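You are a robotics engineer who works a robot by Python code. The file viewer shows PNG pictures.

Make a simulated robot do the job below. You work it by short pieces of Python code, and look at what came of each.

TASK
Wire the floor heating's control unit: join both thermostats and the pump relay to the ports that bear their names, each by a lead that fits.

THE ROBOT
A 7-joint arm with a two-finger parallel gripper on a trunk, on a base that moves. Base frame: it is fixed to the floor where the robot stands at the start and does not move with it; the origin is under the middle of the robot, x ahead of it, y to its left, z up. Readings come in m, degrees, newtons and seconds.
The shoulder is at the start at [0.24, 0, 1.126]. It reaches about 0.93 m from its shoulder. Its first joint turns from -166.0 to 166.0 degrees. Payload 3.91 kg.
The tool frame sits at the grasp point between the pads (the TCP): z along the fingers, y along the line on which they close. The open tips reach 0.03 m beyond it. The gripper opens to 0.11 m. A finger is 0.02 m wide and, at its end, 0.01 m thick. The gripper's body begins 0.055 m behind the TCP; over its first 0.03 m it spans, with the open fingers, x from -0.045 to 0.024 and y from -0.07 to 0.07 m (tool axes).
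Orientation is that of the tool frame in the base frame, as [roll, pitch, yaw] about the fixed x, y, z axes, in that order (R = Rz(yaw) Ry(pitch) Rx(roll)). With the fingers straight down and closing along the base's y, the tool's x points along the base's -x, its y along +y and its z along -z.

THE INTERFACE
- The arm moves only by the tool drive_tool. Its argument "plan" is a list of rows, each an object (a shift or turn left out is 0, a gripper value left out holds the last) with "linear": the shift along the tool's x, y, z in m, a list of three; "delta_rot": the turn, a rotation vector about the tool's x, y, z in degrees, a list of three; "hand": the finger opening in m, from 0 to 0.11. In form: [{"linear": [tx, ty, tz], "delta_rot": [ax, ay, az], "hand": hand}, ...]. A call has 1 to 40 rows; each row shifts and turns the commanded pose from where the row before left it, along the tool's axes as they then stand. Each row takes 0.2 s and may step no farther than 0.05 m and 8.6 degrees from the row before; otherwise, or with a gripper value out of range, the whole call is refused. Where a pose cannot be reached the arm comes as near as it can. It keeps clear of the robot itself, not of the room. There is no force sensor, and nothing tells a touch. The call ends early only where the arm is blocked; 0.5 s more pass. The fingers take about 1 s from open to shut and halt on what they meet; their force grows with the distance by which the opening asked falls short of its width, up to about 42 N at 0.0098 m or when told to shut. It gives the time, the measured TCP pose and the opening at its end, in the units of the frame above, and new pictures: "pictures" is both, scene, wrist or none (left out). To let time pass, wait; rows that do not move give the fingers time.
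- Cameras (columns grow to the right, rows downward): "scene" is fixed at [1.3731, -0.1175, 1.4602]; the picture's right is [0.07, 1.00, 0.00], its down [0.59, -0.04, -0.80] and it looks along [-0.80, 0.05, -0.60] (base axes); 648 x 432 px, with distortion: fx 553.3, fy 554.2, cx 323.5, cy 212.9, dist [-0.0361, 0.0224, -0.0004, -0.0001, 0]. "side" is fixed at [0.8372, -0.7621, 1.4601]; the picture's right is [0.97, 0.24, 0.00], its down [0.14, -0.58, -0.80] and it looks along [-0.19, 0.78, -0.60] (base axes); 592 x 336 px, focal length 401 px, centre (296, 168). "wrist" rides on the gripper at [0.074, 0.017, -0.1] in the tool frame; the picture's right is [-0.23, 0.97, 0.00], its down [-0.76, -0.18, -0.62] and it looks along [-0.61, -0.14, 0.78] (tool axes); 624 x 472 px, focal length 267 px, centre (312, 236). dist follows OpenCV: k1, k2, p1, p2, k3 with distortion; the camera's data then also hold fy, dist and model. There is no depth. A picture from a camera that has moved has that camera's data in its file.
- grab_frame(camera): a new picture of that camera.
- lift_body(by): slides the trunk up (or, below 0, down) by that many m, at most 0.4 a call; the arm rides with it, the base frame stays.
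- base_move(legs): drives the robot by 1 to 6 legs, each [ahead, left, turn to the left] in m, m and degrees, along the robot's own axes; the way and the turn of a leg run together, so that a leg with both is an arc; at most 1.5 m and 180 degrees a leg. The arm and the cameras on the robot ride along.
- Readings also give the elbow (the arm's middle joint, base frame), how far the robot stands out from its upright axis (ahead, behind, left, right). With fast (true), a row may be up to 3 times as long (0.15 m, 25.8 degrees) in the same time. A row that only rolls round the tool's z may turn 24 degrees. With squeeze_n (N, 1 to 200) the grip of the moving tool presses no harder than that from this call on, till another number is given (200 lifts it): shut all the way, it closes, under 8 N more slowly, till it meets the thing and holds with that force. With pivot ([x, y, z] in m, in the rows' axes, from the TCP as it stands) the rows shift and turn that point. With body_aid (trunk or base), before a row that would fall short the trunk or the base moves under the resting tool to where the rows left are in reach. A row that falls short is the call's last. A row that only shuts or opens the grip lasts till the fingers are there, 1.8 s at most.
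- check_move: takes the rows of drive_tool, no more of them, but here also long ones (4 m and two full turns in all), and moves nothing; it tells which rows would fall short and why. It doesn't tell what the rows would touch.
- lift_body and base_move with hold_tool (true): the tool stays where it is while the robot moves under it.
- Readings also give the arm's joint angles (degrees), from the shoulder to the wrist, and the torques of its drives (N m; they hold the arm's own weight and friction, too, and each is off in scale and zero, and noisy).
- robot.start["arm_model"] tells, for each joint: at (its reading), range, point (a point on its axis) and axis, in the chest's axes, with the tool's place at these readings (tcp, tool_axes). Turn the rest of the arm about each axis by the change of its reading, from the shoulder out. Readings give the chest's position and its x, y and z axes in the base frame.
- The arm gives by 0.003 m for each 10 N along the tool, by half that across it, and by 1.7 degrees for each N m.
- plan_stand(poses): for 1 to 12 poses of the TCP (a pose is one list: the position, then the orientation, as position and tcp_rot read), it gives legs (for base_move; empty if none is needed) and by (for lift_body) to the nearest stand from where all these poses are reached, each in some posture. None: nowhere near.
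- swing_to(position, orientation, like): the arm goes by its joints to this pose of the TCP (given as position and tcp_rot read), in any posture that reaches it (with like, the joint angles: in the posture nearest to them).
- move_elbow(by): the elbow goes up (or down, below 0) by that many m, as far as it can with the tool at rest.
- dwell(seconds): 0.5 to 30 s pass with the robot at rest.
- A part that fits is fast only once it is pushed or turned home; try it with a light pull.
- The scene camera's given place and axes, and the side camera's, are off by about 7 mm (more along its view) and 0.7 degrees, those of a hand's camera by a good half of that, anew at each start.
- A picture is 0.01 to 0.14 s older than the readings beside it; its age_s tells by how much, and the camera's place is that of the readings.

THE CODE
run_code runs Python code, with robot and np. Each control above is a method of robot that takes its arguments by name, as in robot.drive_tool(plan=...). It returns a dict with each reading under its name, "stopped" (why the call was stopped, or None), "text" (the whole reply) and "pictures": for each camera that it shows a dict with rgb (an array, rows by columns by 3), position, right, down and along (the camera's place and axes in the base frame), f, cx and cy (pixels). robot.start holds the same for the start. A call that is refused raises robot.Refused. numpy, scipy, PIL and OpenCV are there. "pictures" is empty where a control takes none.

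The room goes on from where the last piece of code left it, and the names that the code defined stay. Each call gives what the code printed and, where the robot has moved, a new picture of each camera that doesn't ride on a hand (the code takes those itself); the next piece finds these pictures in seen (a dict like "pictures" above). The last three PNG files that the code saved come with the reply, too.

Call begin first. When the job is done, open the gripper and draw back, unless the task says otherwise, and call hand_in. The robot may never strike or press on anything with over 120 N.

Request:
begin()

```text
The code runs in /workdir/runs/start0.
t: 0.0
position: [0.4751, 0.1968, 1.1244]
tcp_rot: [-180.0, 0.0, 180.0]
grip_width: 0.11
joint angles: [-103.6, 95.6, 55.3, 130.2, 61.7, 111.7, 146.2]
joint torques: [-0.17, 12.63, -6.99, -2.96, 0.05, -0.11, 0.08]
elbow: [0.1857, 0.3548, 1.1828]
trunk travel left (down, up): [-0.641, 0.042]
robot x, y, heading: [0.0029, -0.0006, -0.1]
stands out: [0.525, 0.34, 0.426, 0.34]
chest position: [0.1402, -0.0004, 1.1256]
chest axes: [[1.0, 0.0, 0.0], [0.0, 1.0, 0.0], [0.0, 0.0, 1.0]]
at 0 s; pictures: scene, side
```

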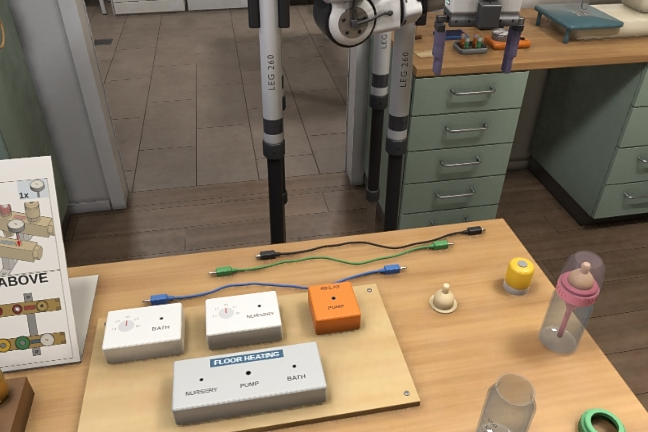

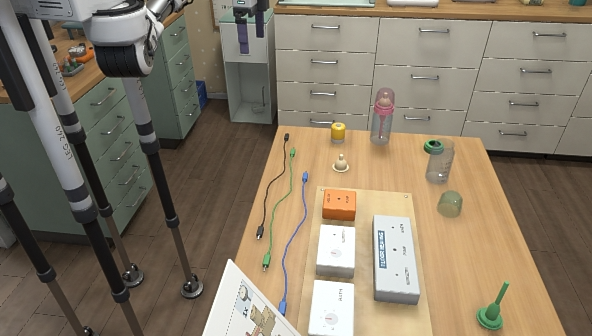

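```python
from PIL import Image
import cv2, json
s=robot.start
for k,v in s.items():
    if k!='pictures': print(k,v)
for k,p in s['pictures'].items():
    print(k,{a:b for a,b in p.items() if a!='rgb'})
def save(rgb,name,crop=None,scale=2):
    im=Image.fromarray(np.asarray(rgb).astype(np.uint8))
    if crop: im=im.crop(crop)
    im=im.resize((int(im.width*scale),int(im.height*scale)),Image.LANCZOS)
    im.save(name)
save(s['pictures']['scene']['rgb'],'a.png',(60,200,520,432),3)
save(s['pictures']['side']['rgb'],'b.png',(200,110,480,336),4)
w=robot.grab_frame(camera='wrist')
print({a:b for a,b in w['pictures']['wrist'].items() if a!='rgb'})
save(w['pictures']['wrist']['rgb'],'c.png')
```

```text
stopped None
text t: 0.0
position: [0.4751, 0.1968, 1.1244]
tcp_rot: [-180.0, 0.0, 180.0]
grip_width: 0.11
joint angles: [-103.6, 95.6, 55.3, 130.2, 61.7, 111.7, 146.2]
joint torques: [-0.17, 12.63, -6.99, -2.96, 0.05, -0.11, 0.08]
elbow: [0.1857, 0.3548, 1.1828]
trunk travel left (down, up): [-0.641, 0.042]
robot x, y, heading: [0.0029, -0.0006, -0.1]
stands out: [0.525, 0.34, 0.426, 0.34]
chest position: [0.1402, -0.0004, 1.1256]
chest axes: [[1.0, 0.0, 0.0], [0.0, 1.0, 0.0], [0.0, 0.0, 1.0]]
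t 0.0
position [0.4751, 0.1968, 1.1244]
tcp_rot [-180.0, 0.0, 180.0]
grip_width 0.11
joint angles [-103.6, 95.6, 55.3, 130.2, 61.7, 111.7, 146.2]
joint torques [-0.17, 12.63, -6.99, -2.96, 0.05, -0.11, 0.08]
elbow [0.1857, 0.3548, 1.1828]
trunk travel left (down, up) [-0.641, 0.042]
robot x, y, heading [0.0029, -0.0006, -0.1]
stands out [0.525, 0.34, 0.426, 0.34]
chest position [0.1402, -0.0004, 1.1256]
chest axes [[1.0, 0.0, 0.0], [0.0, 1.0, 0.0], [0.0, 0.0, 1.0]]
arm_model {'at': [-103.63, 95.62, 55.3, 130.16, 61.72, 111.7, 146.18], 'range': [[-164.0, 164.0], [-66.0, 124.0], [-147.0, 147.0], [2.0, 147.0], [-164.0, 164.0], [-115.0, 115.0], [-172.0, 172.0]], 'point': [[0.1, 0.0, 0.1], [0.1, 0.0, 0.0], [0.0747, 0.1045, 0.0106], [0.0443, 0.3531, 0.0553], [0.1453, 0.3228, 0.1134], [0.3343, 0.1962, 0.2039], [0.3343, 0.1962, 0.1339]], 'axis': [[0.0, 0.0, -1.0], [0.9719, 0.2356, 0.0], [-0.2344, 0.9672, 0.098], [0.5342, 0.2124, -0.8182], [0.7719, -0.5172, 0.3697], [0.5566, 0.8308, 0.0], [0.0, 0.0, -1.0]], 'slides': [False, False, False, False, False, False, False], 'tcp': [0.3343, 0.1962, -0.0011], 'tool_axes': [[-1.0, 0.0, 0.0], [0.0, 1.0, 0.0], [0.0, 0.0, -1.0]]}
scene {'position': array([ 1.3731, -0.1175,  1.4602]), 'right': array([0.068 , 0.9977, 0.    ]), 'down': array([ 0.5939, -0.0405, -0.8035]), 'along': array([-0.8016,  0.0547, -0.5953]), 'f': 553.3, 'cx': 323.5, 'cy': 212.9, 'fy': 554.2, 'dist': array([-0.0361,  0.0224, -0.0004, -0.0001,  0.    ]), 'model': 'radial', 'age_s': 0.019}
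wrist {'position': array([0.3998, 0.2141, 1.2249]), 'right': array([ 0.2273,  0.9738, -0.    ]), 'down': array([ 0.7618, -0.1778,  0.6229]), 'along': array([ 0.6066, -0.1417, -0.7822]), 'f': 266.9, 'cx': 312.0, 'cy': 236.0, 'age_s': 0.039}
side {'position': array([ 0.8372, -0.7621,  1.4601]), 'right': array([0.9715, 0.2372, 0.    ]), 'down': array([ 0.1425, -0.5836, -0.7995]), 'along': array([-0.1896,  0.7766, -0.6007]), 'f': 401.1, 'cx': 296.0, 'cy': 168.0, 'age_s': 0.018}
{'position': array([0.3998, 0.2141, 1.2249]), 'right': array([ 0.2273,  0.9738, -0.    ]), 'down': array([ 0.7618, -0.1778,  0.6229]), 'along': array([ 0.6066, -0.1417, -0.7822]), 'f': 266.9, 'cx': 312.0, 'cy': 236.0, 'age_s': 0.039}
at 0 s; pictures: a.png, b.png, c.png
```

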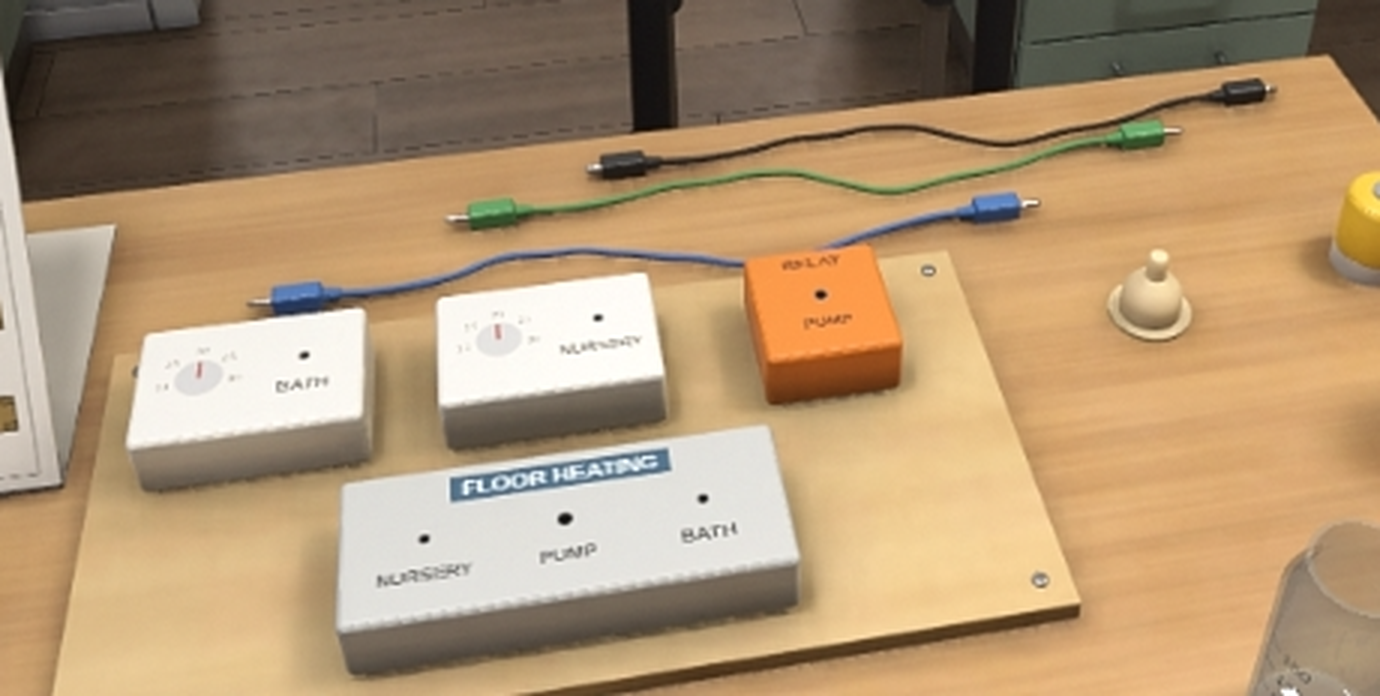

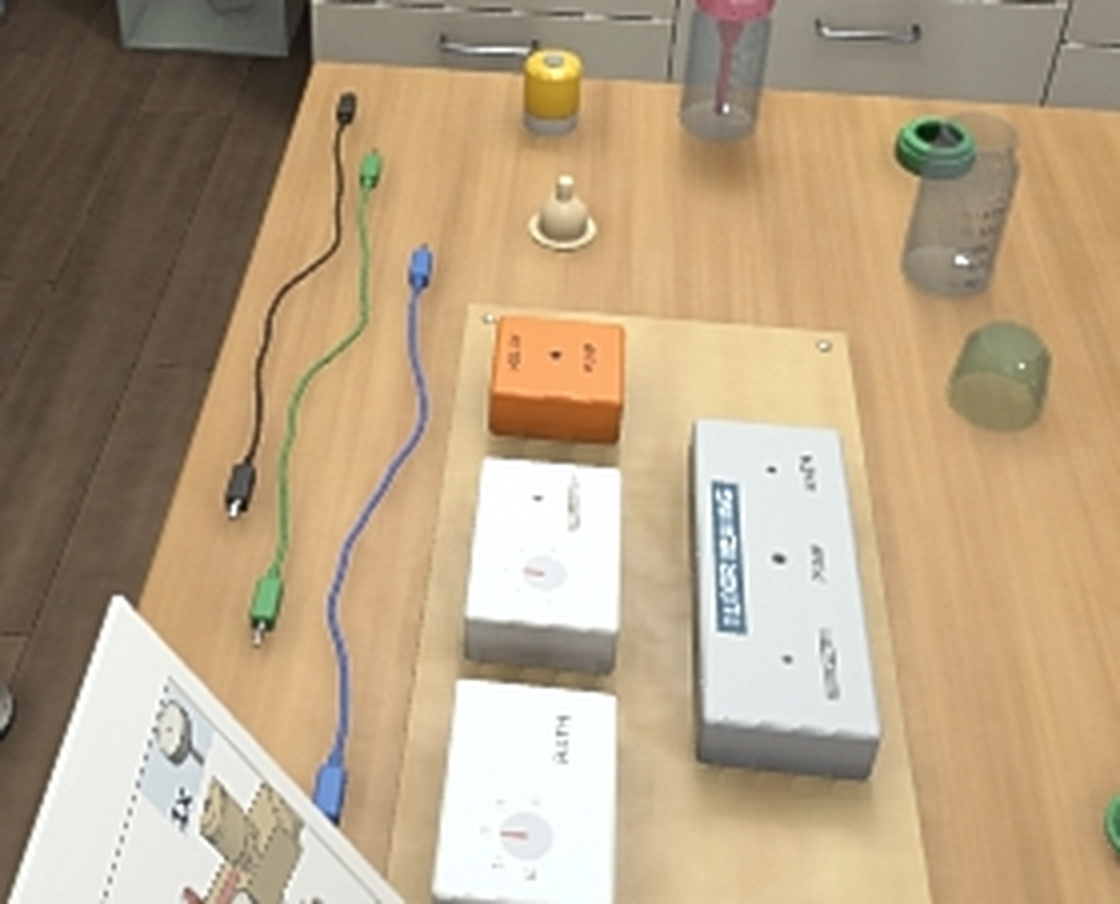

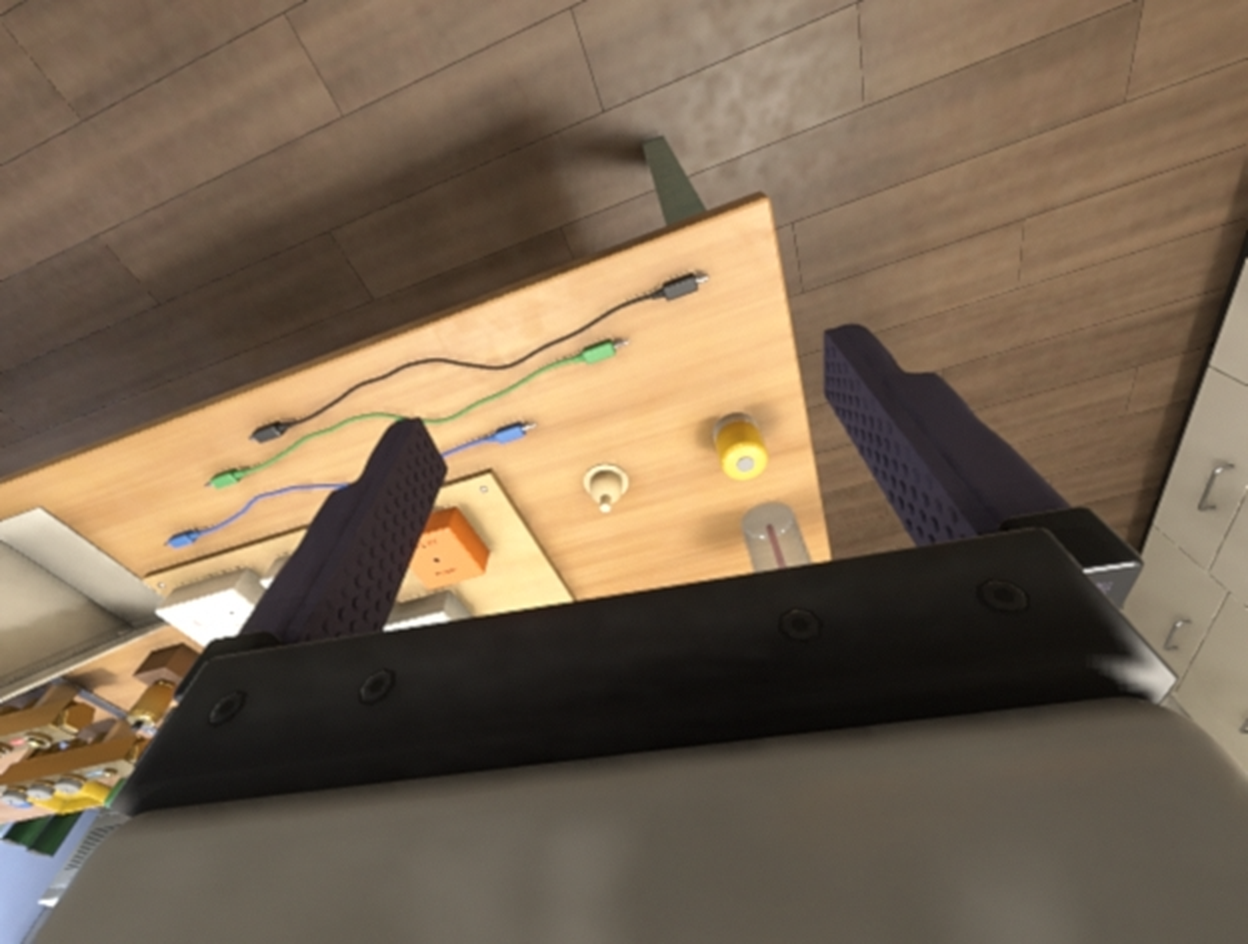

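```python
from scipy.spatial.transform import Rotation as Ro
np.set_printoptions(precision=4,suppress=True,linewidth=160)
def ray(cam,u,v):
    fx=cam['f']; fy=cam.get('fy',fx)
    if 'dist' in cam:
        K=np.array([[fx,0,cam['cx']],[0,fy,cam['cy']],[0,0,1]])
        x,y=cv2.undistortPoints(np.array([[[u,v]]],float),K,np.array(cam['dist']))[0,0]
    else: x=(u-cam['cx'])/fx; y=(v-cam['cy'])/fy
    d=np.array(cam['along'])+x*np.array(cam['right'])+y*np.array(cam['down'])
    return np.array(cam['position']),d/np.linalg.norm(d)
def proj(cam,P):
    q=np.array(P)-cam['position']; z=q@cam['along']; x=q@cam['right']/z; y=q@cam['down']/z
    if 'dist' in cam:
        k1,k2,p1,p2,k3=cam['dist']; r2=x*x+y*y; m=1+k1*r2+k2*r2*r2+k3*r2**3
        x,y=x*m+2*p1*x*y+p2*(r2+2*x*x), y*m+p1*(r2+2*y*y)+2*p2*x*y
    return np.array([cam['cx']+cam['f']*x,cam['cy']+cam.get('fy',cam['f'])*y])
def tri(rays):
    A=np.zeros((3,3));b=np.zeros(3)
    for o,d in rays:
        M=np.eye(3)-np.outer(d,d);A+=M;b+=M@o
    P=np.linalg.solve(A,b)
    return P,[round(float(np.linalg.norm(np.cross(P-o,d))),4) for o,d in rays]
def onz(cam,u,v,z):
    o,d=ray(cam,u,v); return o+d*(z-o[2])/d[2]
S0=s['pictures']['scene'];D0=s['pictures']['side'];W0=w['pictures']['wrist']
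pts={'relay':((820,294),(556,355)),'nurs':((598,317),(538,497)),'cuN':((424,539),(787,659)),'cuP':((565,519),(779,558)),'cuB':((703,498),(771,470)),
'k1':((620,165),(240,485)),'k2':((1243,92),(346,107)),'g1':((492,213),(265,598)),'g2':((1142,134),(371,170)),'b1':((298,298),(331,790)),'b2':((995,207),(421,267)),
'screw':((928,270),(489,318)),'screw2':((1040,580),(823,345)),'corner':((1330,57),(314,63))}
for k,(a,b) in pts.items():
    print(k,*tri([ray(S0,60+a[0]/3-.5,200+a[1]/3-.5),ray(D0,200+b[0]/4-.5,110+b[1]/4-.5)]))
```

```text
relay [ 0.7674 -0.0614  0.8481] [0.0007, 0.0007]
nurs [ 0.7758 -0.1748  0.8482] [0.0009, 0.0009]
cuN [ 0.9061 -0.2488  0.8474] [0.0005, 0.0005]
cuP [ 0.8995 -0.1867  0.8478] [0.0005, 0.0005]
cuB [ 0.8923 -0.125   0.8478] [0.0002, 0.0002]
k1 [ 0.6093 -0.168   0.8076] [0.0024, 0.0024]
k2 [0.5656 0.2264 0.8075] [0.0022, 0.0022]
g1 [ 0.6467 -0.2417  0.8072] [0.0024, 0.0024]
g2 [0.6036 0.1515 0.8074] [0.0012, 0.0012]
b1 [ 0.7098 -0.3429  0.8075] [0.0021, 0.0021]
b2 [0.6632 0.0501 0.8076] [0.0013, 0.0013]
screw [0.7174 0.0032 0.8128] [0.0012, 0.0012]
screw2 [0.9213 0.0273 0.8129] [0.0006, 0.0006]
corner [0.519  0.3012 0.7961] [0.002, 0.002]
at 0 s; pictures: none, as the robot has not moved
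```

```python
import pickle
ST={'r':s}
def Rof(r): return Ro.from_euler('xyz',r['tcp_rot'],degrees=True).as_matrix()
def cur(): r=ST['r']; return np.array(r['position']),Rof(r)
def brief(r):
    print('t',r['t'],'p',r['position'],'rot',r['tcp_rot'],'w',r['grip_width'],'q',r['joint angles'],'elb',r['elbow'],'chest z',r['chest position'][2],'stopped',r['stopped'])
def rows_to(p0,R0,p1,R1,step=0.03,ang=6,hand=None,nmin=1):
    rv=Ro.from_matrix(R0.T@R1).as_rotvec()
    n=int(max(nmin,np.ceil(np.linalg.norm(p1-p0)/step),np.ceil(np.degrees(np.linalg.norm(rv))/ang)))
    rows=[];R=R0.copy();dR=Ro.from_rotvec(rv/n).as_matrix()
    for i in range(n):
        row={'linear':[float(x) for x in R.T@(p1-p0)/n],'delta_rot':[float(x) for x in np.degrees(rv/n)]}
        if hand is not None: row['hand']=float(hand)
        rows.append(row);R=R@dR
    return rows
def drive(rows,**kw):
    for i in range(0,len(rows),40):
        r=robot.drive_tool(plan=rows[i:i+40],**kw);ST['r']=r
        if r['stopped']: print('STOPPED',r['stopped']); break
    return r
def go(p,R=None,step=0.03,ang=6,hand=None,quiet=False,**kw):
    p0,R0=cur(); p=np.array(p,float)
    if R is None: R=R0
    r=drive(rows_to(p0,R0,p,R,step,ang,hand),**kw)
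    p1,R1=cur()
    if not quiet:
        brief(r); print('  err mm',(p1-p)*1000,'deg',round(np.degrees(np.linalg.norm(Ro.from_matrix(R.T@R1).as_rotvec())),2))
    return r
def chk(way,p0=None,R0=None):
    if p0 is None: p0,R0=cur()
    rows=[]
    for p,R in way:
        p=np.array(p,float); rows+=rows_to(p0,R0,p,R,0.15,25); p0,R0=p,R
    r=robot.check_move(plan=rows); print(r['text'])
SH=[]
def shot(name=None,crop=None,scale=2,cam='wrist'):
    g=robot.grab_frame(camera=cam); c=dict(g['pictures'][cam]); p,R=cur()
    c['p']=p;c['R']=R;c['cam']=cam;c['q']=ST['r']['joint angles'];c['w']=ST['r']['grip_width']
    SH.append(c)
    if name: save(c['rgb'],name,crop,scale)
    print('shot',len(SH)-1)
    return c
def ori(az,tilt):
    # tool +x leans toward heading az (deg) ; tilt>0: fingers lean toward az (camera side up), tilt<0: camera side down
    h=np.array([np.cos(np.radians(az)),np.sin(np.radians(az)),0]);dn=np.array([0,0,-1.])
    t=np.radians(tilt); z=np.cos(t)*dn+np.sin(t)*h; x=np.cos(t)*h-np.sin(t)*dn
    return np.column_stack([x,np.cross(z,x),z])
print(ori(180,0),cur()[1])
for nm,(a,b) in {'bottle top':((584,254),(385,89)),'sign corner':((49,157),(230,259))}.items():
    print(nm,tri([ray(S0,*a),ray(D0,*b)]))
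print('bath',onz(S0,60+304/3-.5,200+355/3-.5,0.848))
chk([((0.60,0.17,0.90),ori(180,10))])
go((0.58,0.17,1.0),ori(180,10))
go((0.59,0.17,0.88),ori(180,10))
shot('a.png')
```

```text
[[-1.  0.  0.]
 [ 0.  1.  0.]
 [ 0.  0. -1.]] [[-1.  0. -0.]
 [ 0.  1. -0.]
 [ 0. -0. -1.]]
bottle top (array([0.8351, 0.2721, 0.9742]), [0.0004, 0.0004])
sign corner (array([ 0.6781, -0.4572,  1.0636]), [0.002, 0.002])
bath [ 0.7931 -0.3201  0.848 ]
every row is in reach
t 1.7 p [0.5802, 0.169, 0.9998] rot [-180.0, -10.2, -179.9] w 0.11 q [-85.4, 99.9, 83.9, 120.4, 72.4, 98.5, 143.9] elb [0.3054, 0.3505, 1.1929] chest z 1.1274 stopped None
  err mm [ 0.2 -1.  -0.2] deg 0.22
t 3.2 p [0.5878, 0.1695, 0.8811] rot [-179.9, -9.8, 180.0] w 0.11 q [-83.4, 91.7, 98.0, 119.8, 86.7, 90.1, 143.9] elb [0.3174, 0.3519, 1.1323] chest z 1.1274 stopped None
  err mm [-2.2 -0.5  1.1] deg 0.22
shot 0
at 3 s; pictures: scene, side, a.png
```

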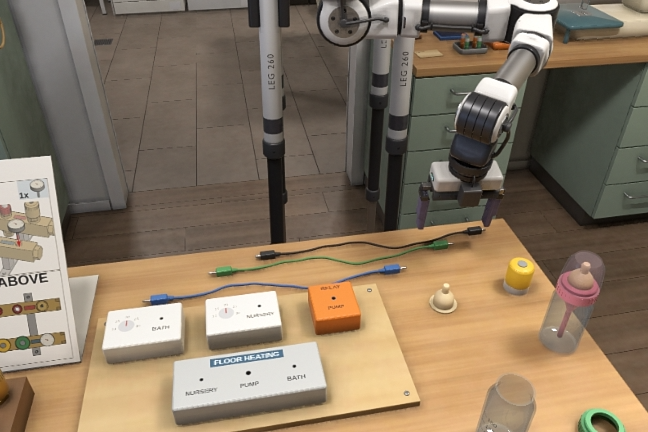

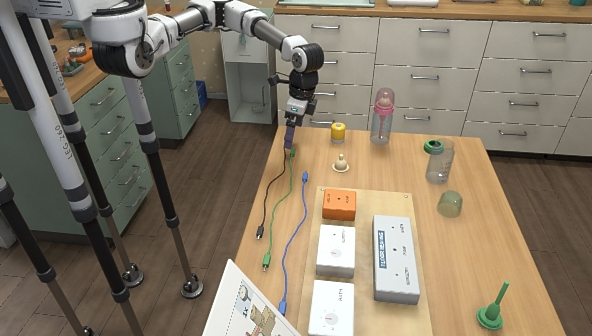

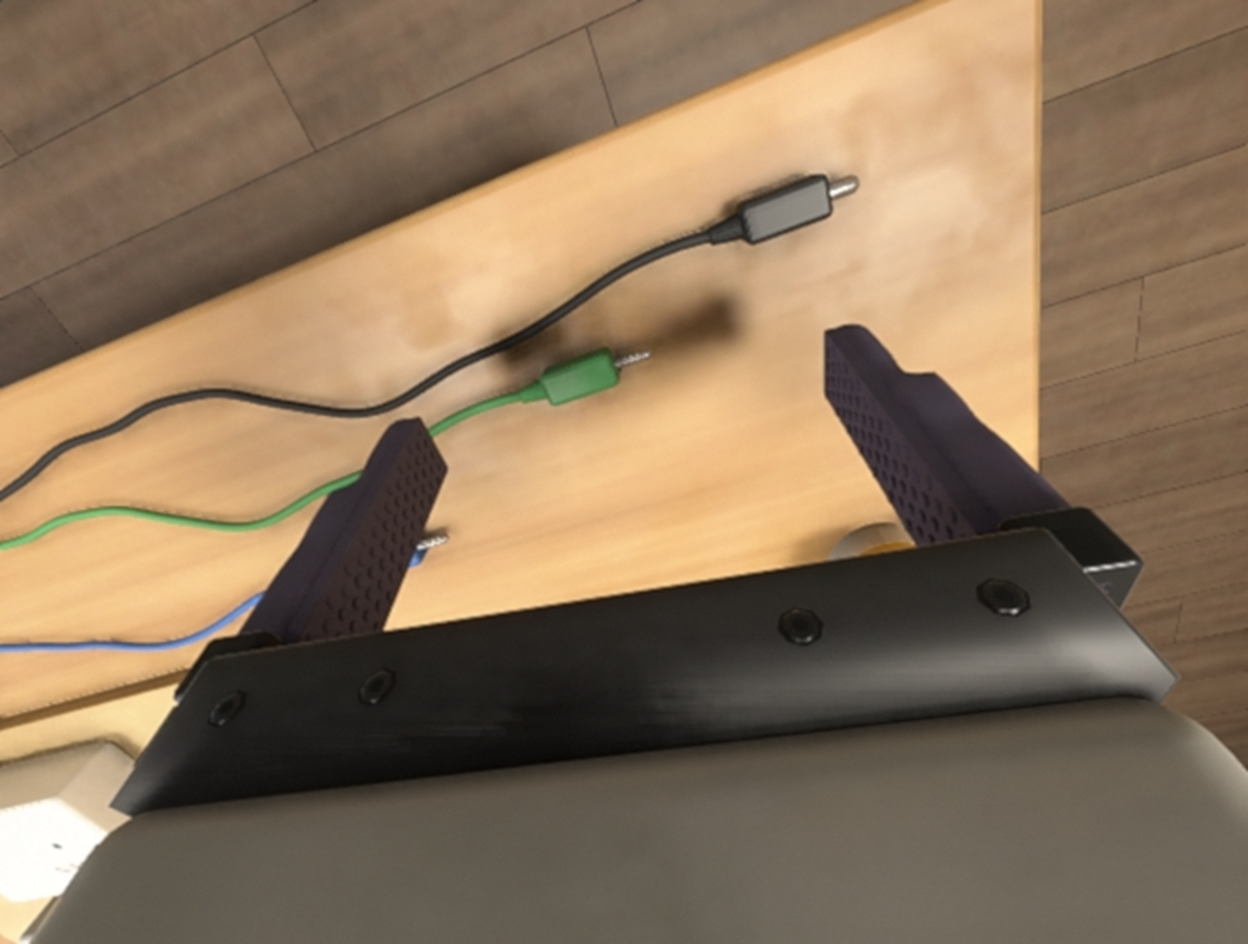

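```python
go((0.66,0.05,0.91),ori(180,10)); shot()
go((0.65,-0.20,0.88),ori(180,10)); shot('a.png')
go((0.72,-0.29,0.91),ori(180,10)); shot('b.png')
go((0.80,-0.12,0.92),ori(180,10)); shot('c.png')
```

```text
t 4.7 p [0.6606, 0.0495, 0.9085] rot [180.0, -9.8, 180.0] w 0.11 q [-62.3, 92.5, 94.1, 112.5, 81.8, 91.6, 130.2] elb [0.4383, 0.3045, 1.1411] chest z 1.1274 stopped None
  err mm [ 0.6 -0.5 -1.5] deg 0.2
shot 1
t 7.0 p [0.6499, -0.199, 0.8807] rot [179.9, -10.4, -180.0] w 0.11 q [-28.7, 88.6, 95.6, 105.6, 82.9, 87.5, 103.5] elb [0.5706, 0.1402, 1.1156] chest z 1.1277 stopped None
  err mm [-0.1  1.   0.7] deg 0.41
shot 2
t 8.2 p [0.7206, -0.29, 0.9104] rot [179.8, -10.0, -179.9] w 0.11 q [-11.2, 90.3, 92.6, 81.3, 80.0, 91.1, 110.1] elb [0.6016, 0.0352, 1.1287] chest z 1.1277 stopped None
  err mm [0.6 0.  0.4] deg 0.21
shot 3
t 10.1 p [0.8, -0.1204, 0.9188] rot [-179.8, -9.9, 179.9] w 0.11 q [-27.2, 91.3, 92.7, 77.1, 80.4, 94.0, 130.1] elb [0.5716, 0.133, 1.1362] chest z 1.1277 stopped None
  err mm [ 0.  -0.4 -1.2] deg 0.23
shot 4
at 10 s; pictures: scene, side, a.png, b.png, c.png
```

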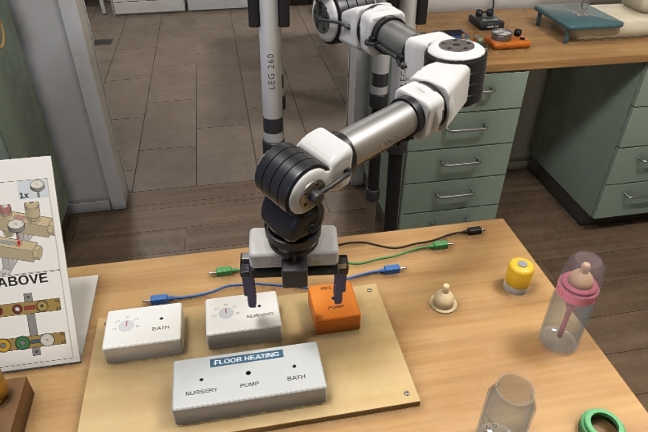

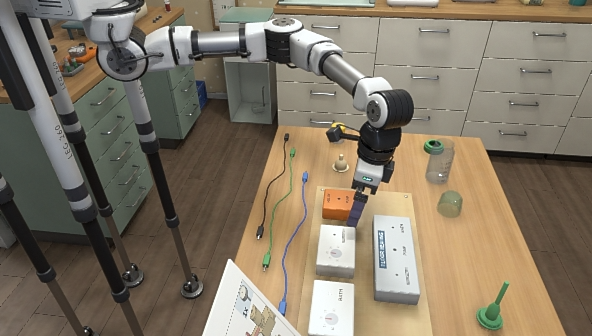

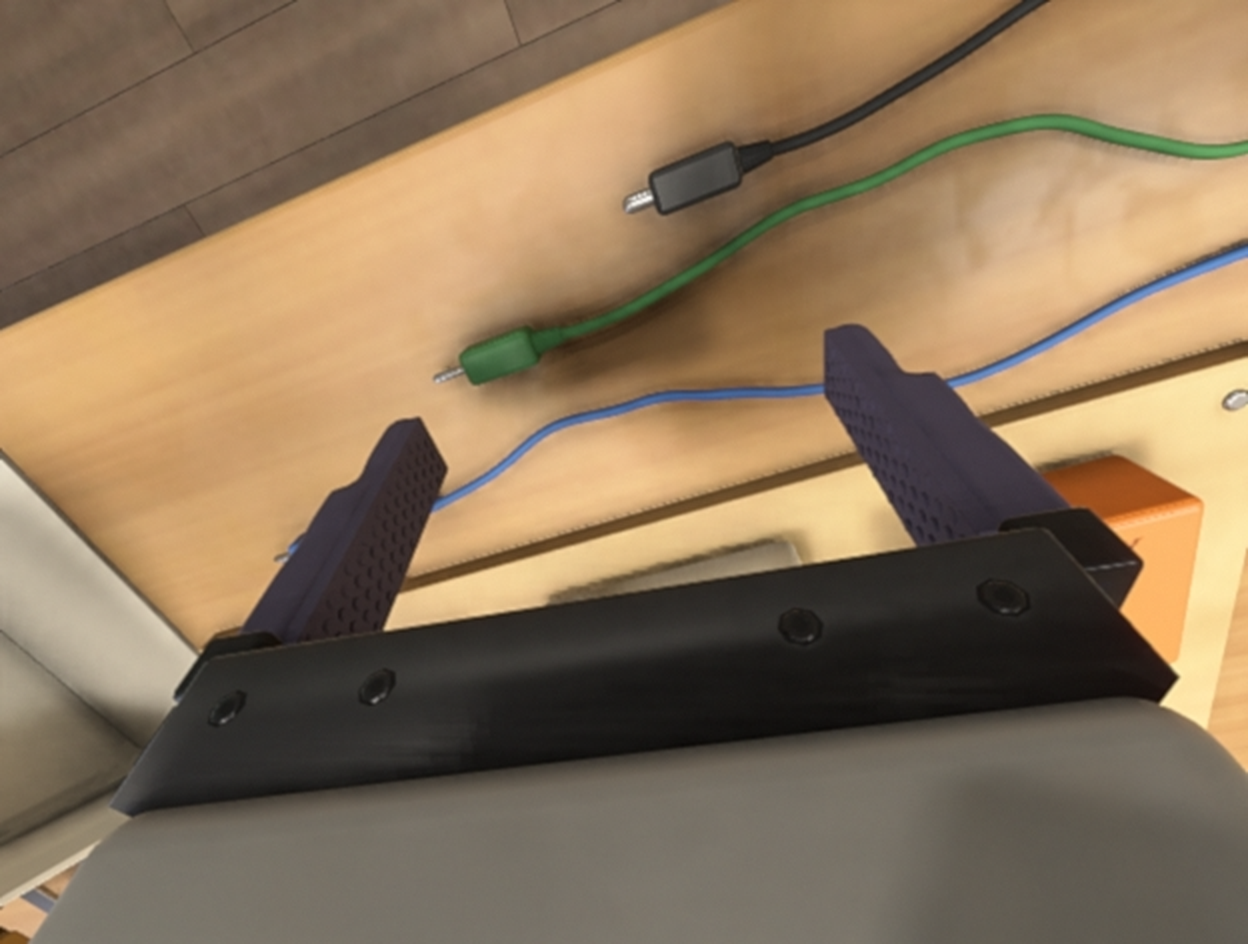

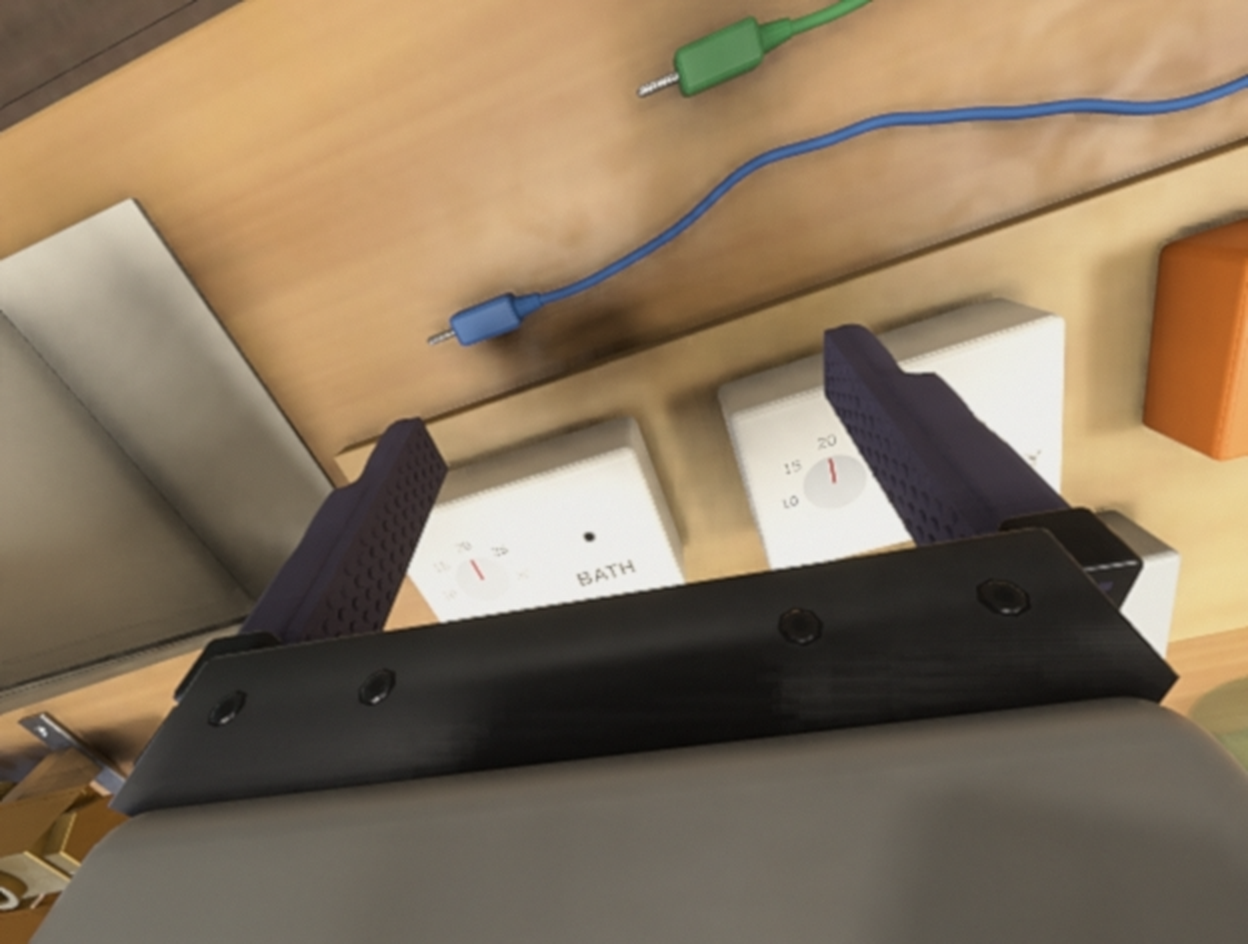

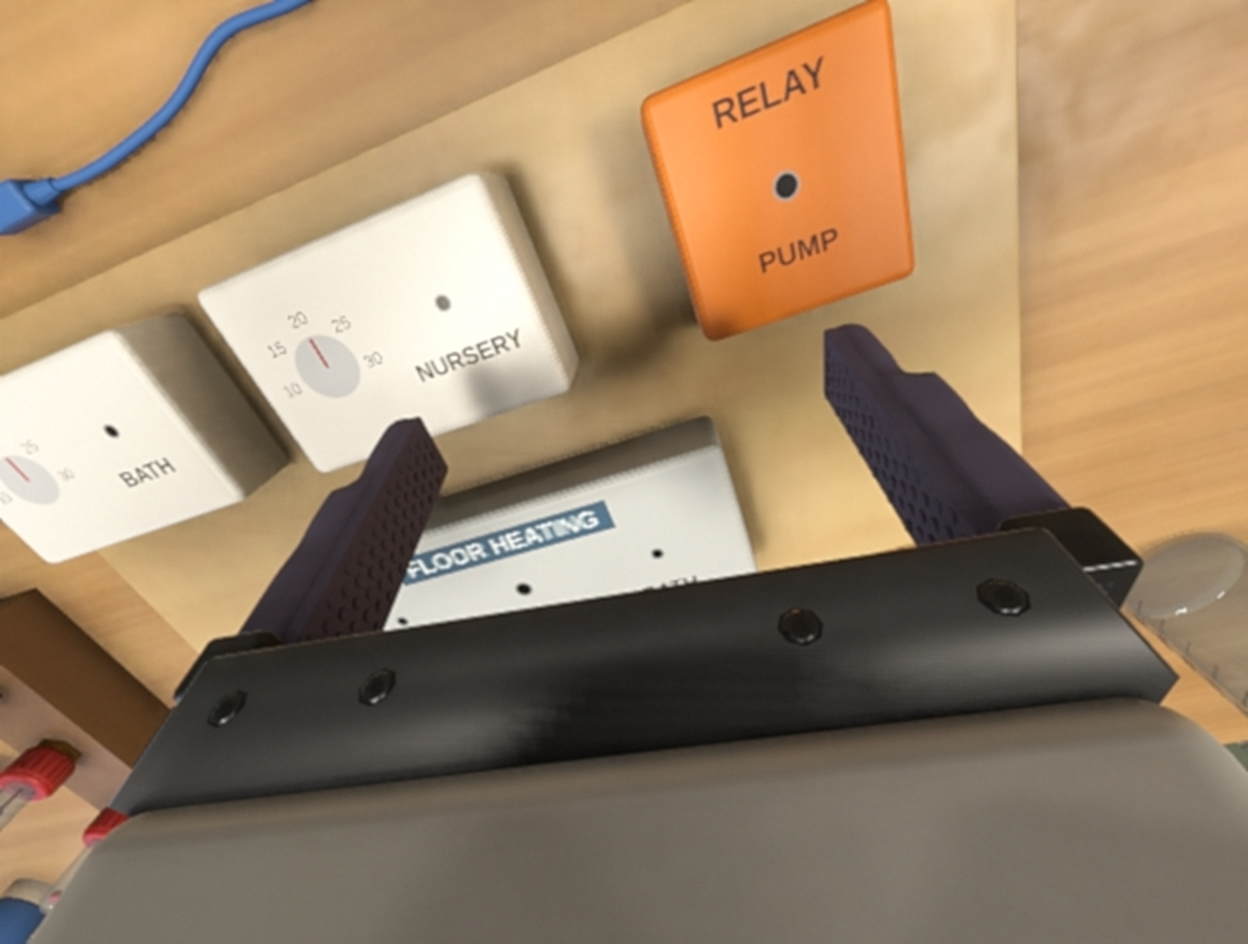

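```python
views=[((0.90,-0.18,0.92),ori(180,15)),((0.83,-0.26,0.93),ori(180,5)),((0.82,-0.2,0.98),ori(225,10)),((0.82,-0.19,0.94),ori(270,15)),((0.80,-0.16,0.94),ori(315,10)),((0.80,-0.12,0.95),ori(270,-20)),((0.84,-0.17,0.95),ori(215,-30)),((0.86,-0.18,0.93),ori(180,-35)),((0.75,-0.14,0.94),ori(180,-35)),((0.76,-0.27,0.94),ori(175,-35))]
chk(views)
```

```text
would fall short: row 1 (row 1: the arm is stretched; short by 0.01 m and 0.0 degrees; another posture of the arm reaches the last pose; with body_aid the robot looks for a place from which the rows are in reach)
at 10 s; pictures: scene, side
```

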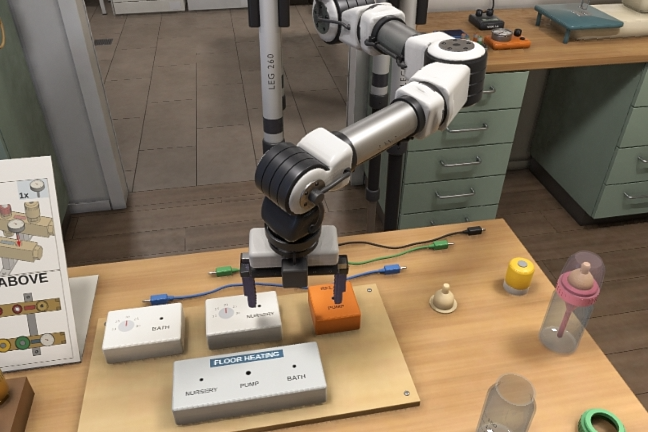

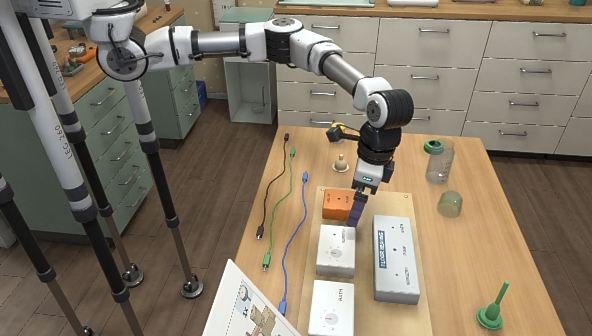

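```python
views[0]=((0.89,-0.18,0.92),ori(180,2))
rows=[];p0,R0=cur()
for p,R in views:
    p=np.array(p,float); rows+=rows_to(p0,R0,p,R,0.15,25); p0,R0=p,R
t=robot.check_move(plan=rows)['text'];print(t)
def montage(idx,name,cols=3,scale=1):
    ims=[np.asarray(SH[i]['rgb']) for i in idx]
    while len(ims)%cols: ims.append(np.zeros_like(ims[0]))
    save(np.vstack([np.hstack(ims[i:i+cols]) for i in range(0,len(ims),cols)]),name,None,scale)
if 'every row' in t:
    i0=len(SH)
    for p,R in views:
        go(p,R); ST['r']=robot.dwell(seconds=0.5); shot()
    montage(range(i0,i0+6),'a.png'); montage(range(i0+6,len(SH)),'b.png',2)
```

```text
every row is in reach
t 11.3 p [0.8894, -0.1798, 0.9202] rot [179.9, -1.9, -179.9] w 0.11 q [-10.1, 91.5, 93.6, 51.0, 85.4, 89.7, 139.3] elb [0.6016, 0.025, 1.1369] chest z 1.1277 stopped None
  err mm [-0.6  0.2  0.2] deg 0.17
shot 5
t 13.0 p [0.8314, -0.2607, 0.9319] rot [179.8, -4.9, -179.9] w 0.11 q [-6.4, 92.3, 92.6, 59.1, 82.9, 92.0, 127.2] elb [0.6001, 0.0051, 1.1407] chest z 1.1277 stopped None
  err mm [ 1.4 -0.7  1.9] deg 0.24
shot 6
t 15.5 p [0.8198, -0.1991, 0.978] rot [180.0, -10.4, -135.2] w 0.11 q [-19.1, 94.8, 88.6, 69.6, 75.6, 91.8, 84.2] elb [0.5901, 0.0824, 1.1576] chest z 1.1277 stopped None
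  err mm [-0.2  0.9 -2. ] deg 0.45
shot 7
t 18.0 p [0.819, -0.189, 0.9409] rot [-179.6, -15.0, -89.8] w 0.11 q [-27.2, 92.3, 91.2, 80.8, 78.8, 77.0, 37.2] elb [0.5751, 0.1322, 1.1436] chest z 1.1277 stopped None
  err mm [-1.   1.   0.9] deg 0.49
shot 8
t 20.5 p [0.7999, -0.1596, 0.9408] rot [179.8, -9.8, -44.7] w 0.11 q [-31.4, 98.7, 95.7, 91.5, 83.8, 74.7, -14.9] elb [0.5637, 0.1542, 1.1722] chest z 1.1212 stopped None
  err mm [-0.1  0.4  0.8] deg 0.39
shot 9
t 23.2 p [0.8018, -0.12, 0.9483] rot [179.8, 20.1, -90.5] w 0.11 q [-20.4, 104.0, 103.9, 81.2, 84.6, 95.9, 32.5] elb [0.579, 0.0923, 1.2002] chest z 1.1212 stopped None
  err mm [ 1.8  0.  -1.7] deg 0.48
shot 10
t 26.1 p [0.8375, -0.1714, 0.9501] rot [179.9, 30.2, -145.0] w 0.11 q [-17.9, 106.9, 107.3, 89.0, 102.0, 81.5, 72.4] elb [0.5805, 0.0745, 1.2163] chest z 1.1212 stopped None
  err mm [-2.5 -1.4  0.1] deg 0.22
shot 11
t 28.2 p [0.8618, -0.1795, 0.9288] rot [-179.8, 34.7, -179.7] w 0.11 q [-25.2, 105.5, 108.4, 95.7, 112.1, 60.4, 98.7] elb [0.5723, 0.1164, 1.2078] chest z 1.1212 stopped None
  err mm [ 1.8  0.5 -1.2] deg 0.39
shot 12
t 29.9 p [0.7483, -0.1385, 0.9382] rot [-179.8, 35.1, 179.7] w 0.11 q [-38.7, 107.4, 103.4, 121.2, 119.0, 66.9, 87.1] elb [0.5303, 0.1895, 1.2245] chest z 1.1256 stopped None
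  err mm [-1.7  1.5 -1.8] deg 0.46
shot 13
t 31.8 p [0.7606, -0.2713, 0.9403] rot [179.9, 35.0, 175.1] w 0.11 q [-18.9, 104.5, 103.6, 107.8, 116.6, 70.9, 87.5] elb [0.586, 0.0794, 1.2068] chest z 1.1254 stopped None
  err mm [ 0.6 -1.3  0.3] deg 0.18
shot 14
at 32 s; pictures: scene, side, a.png, b.png
```

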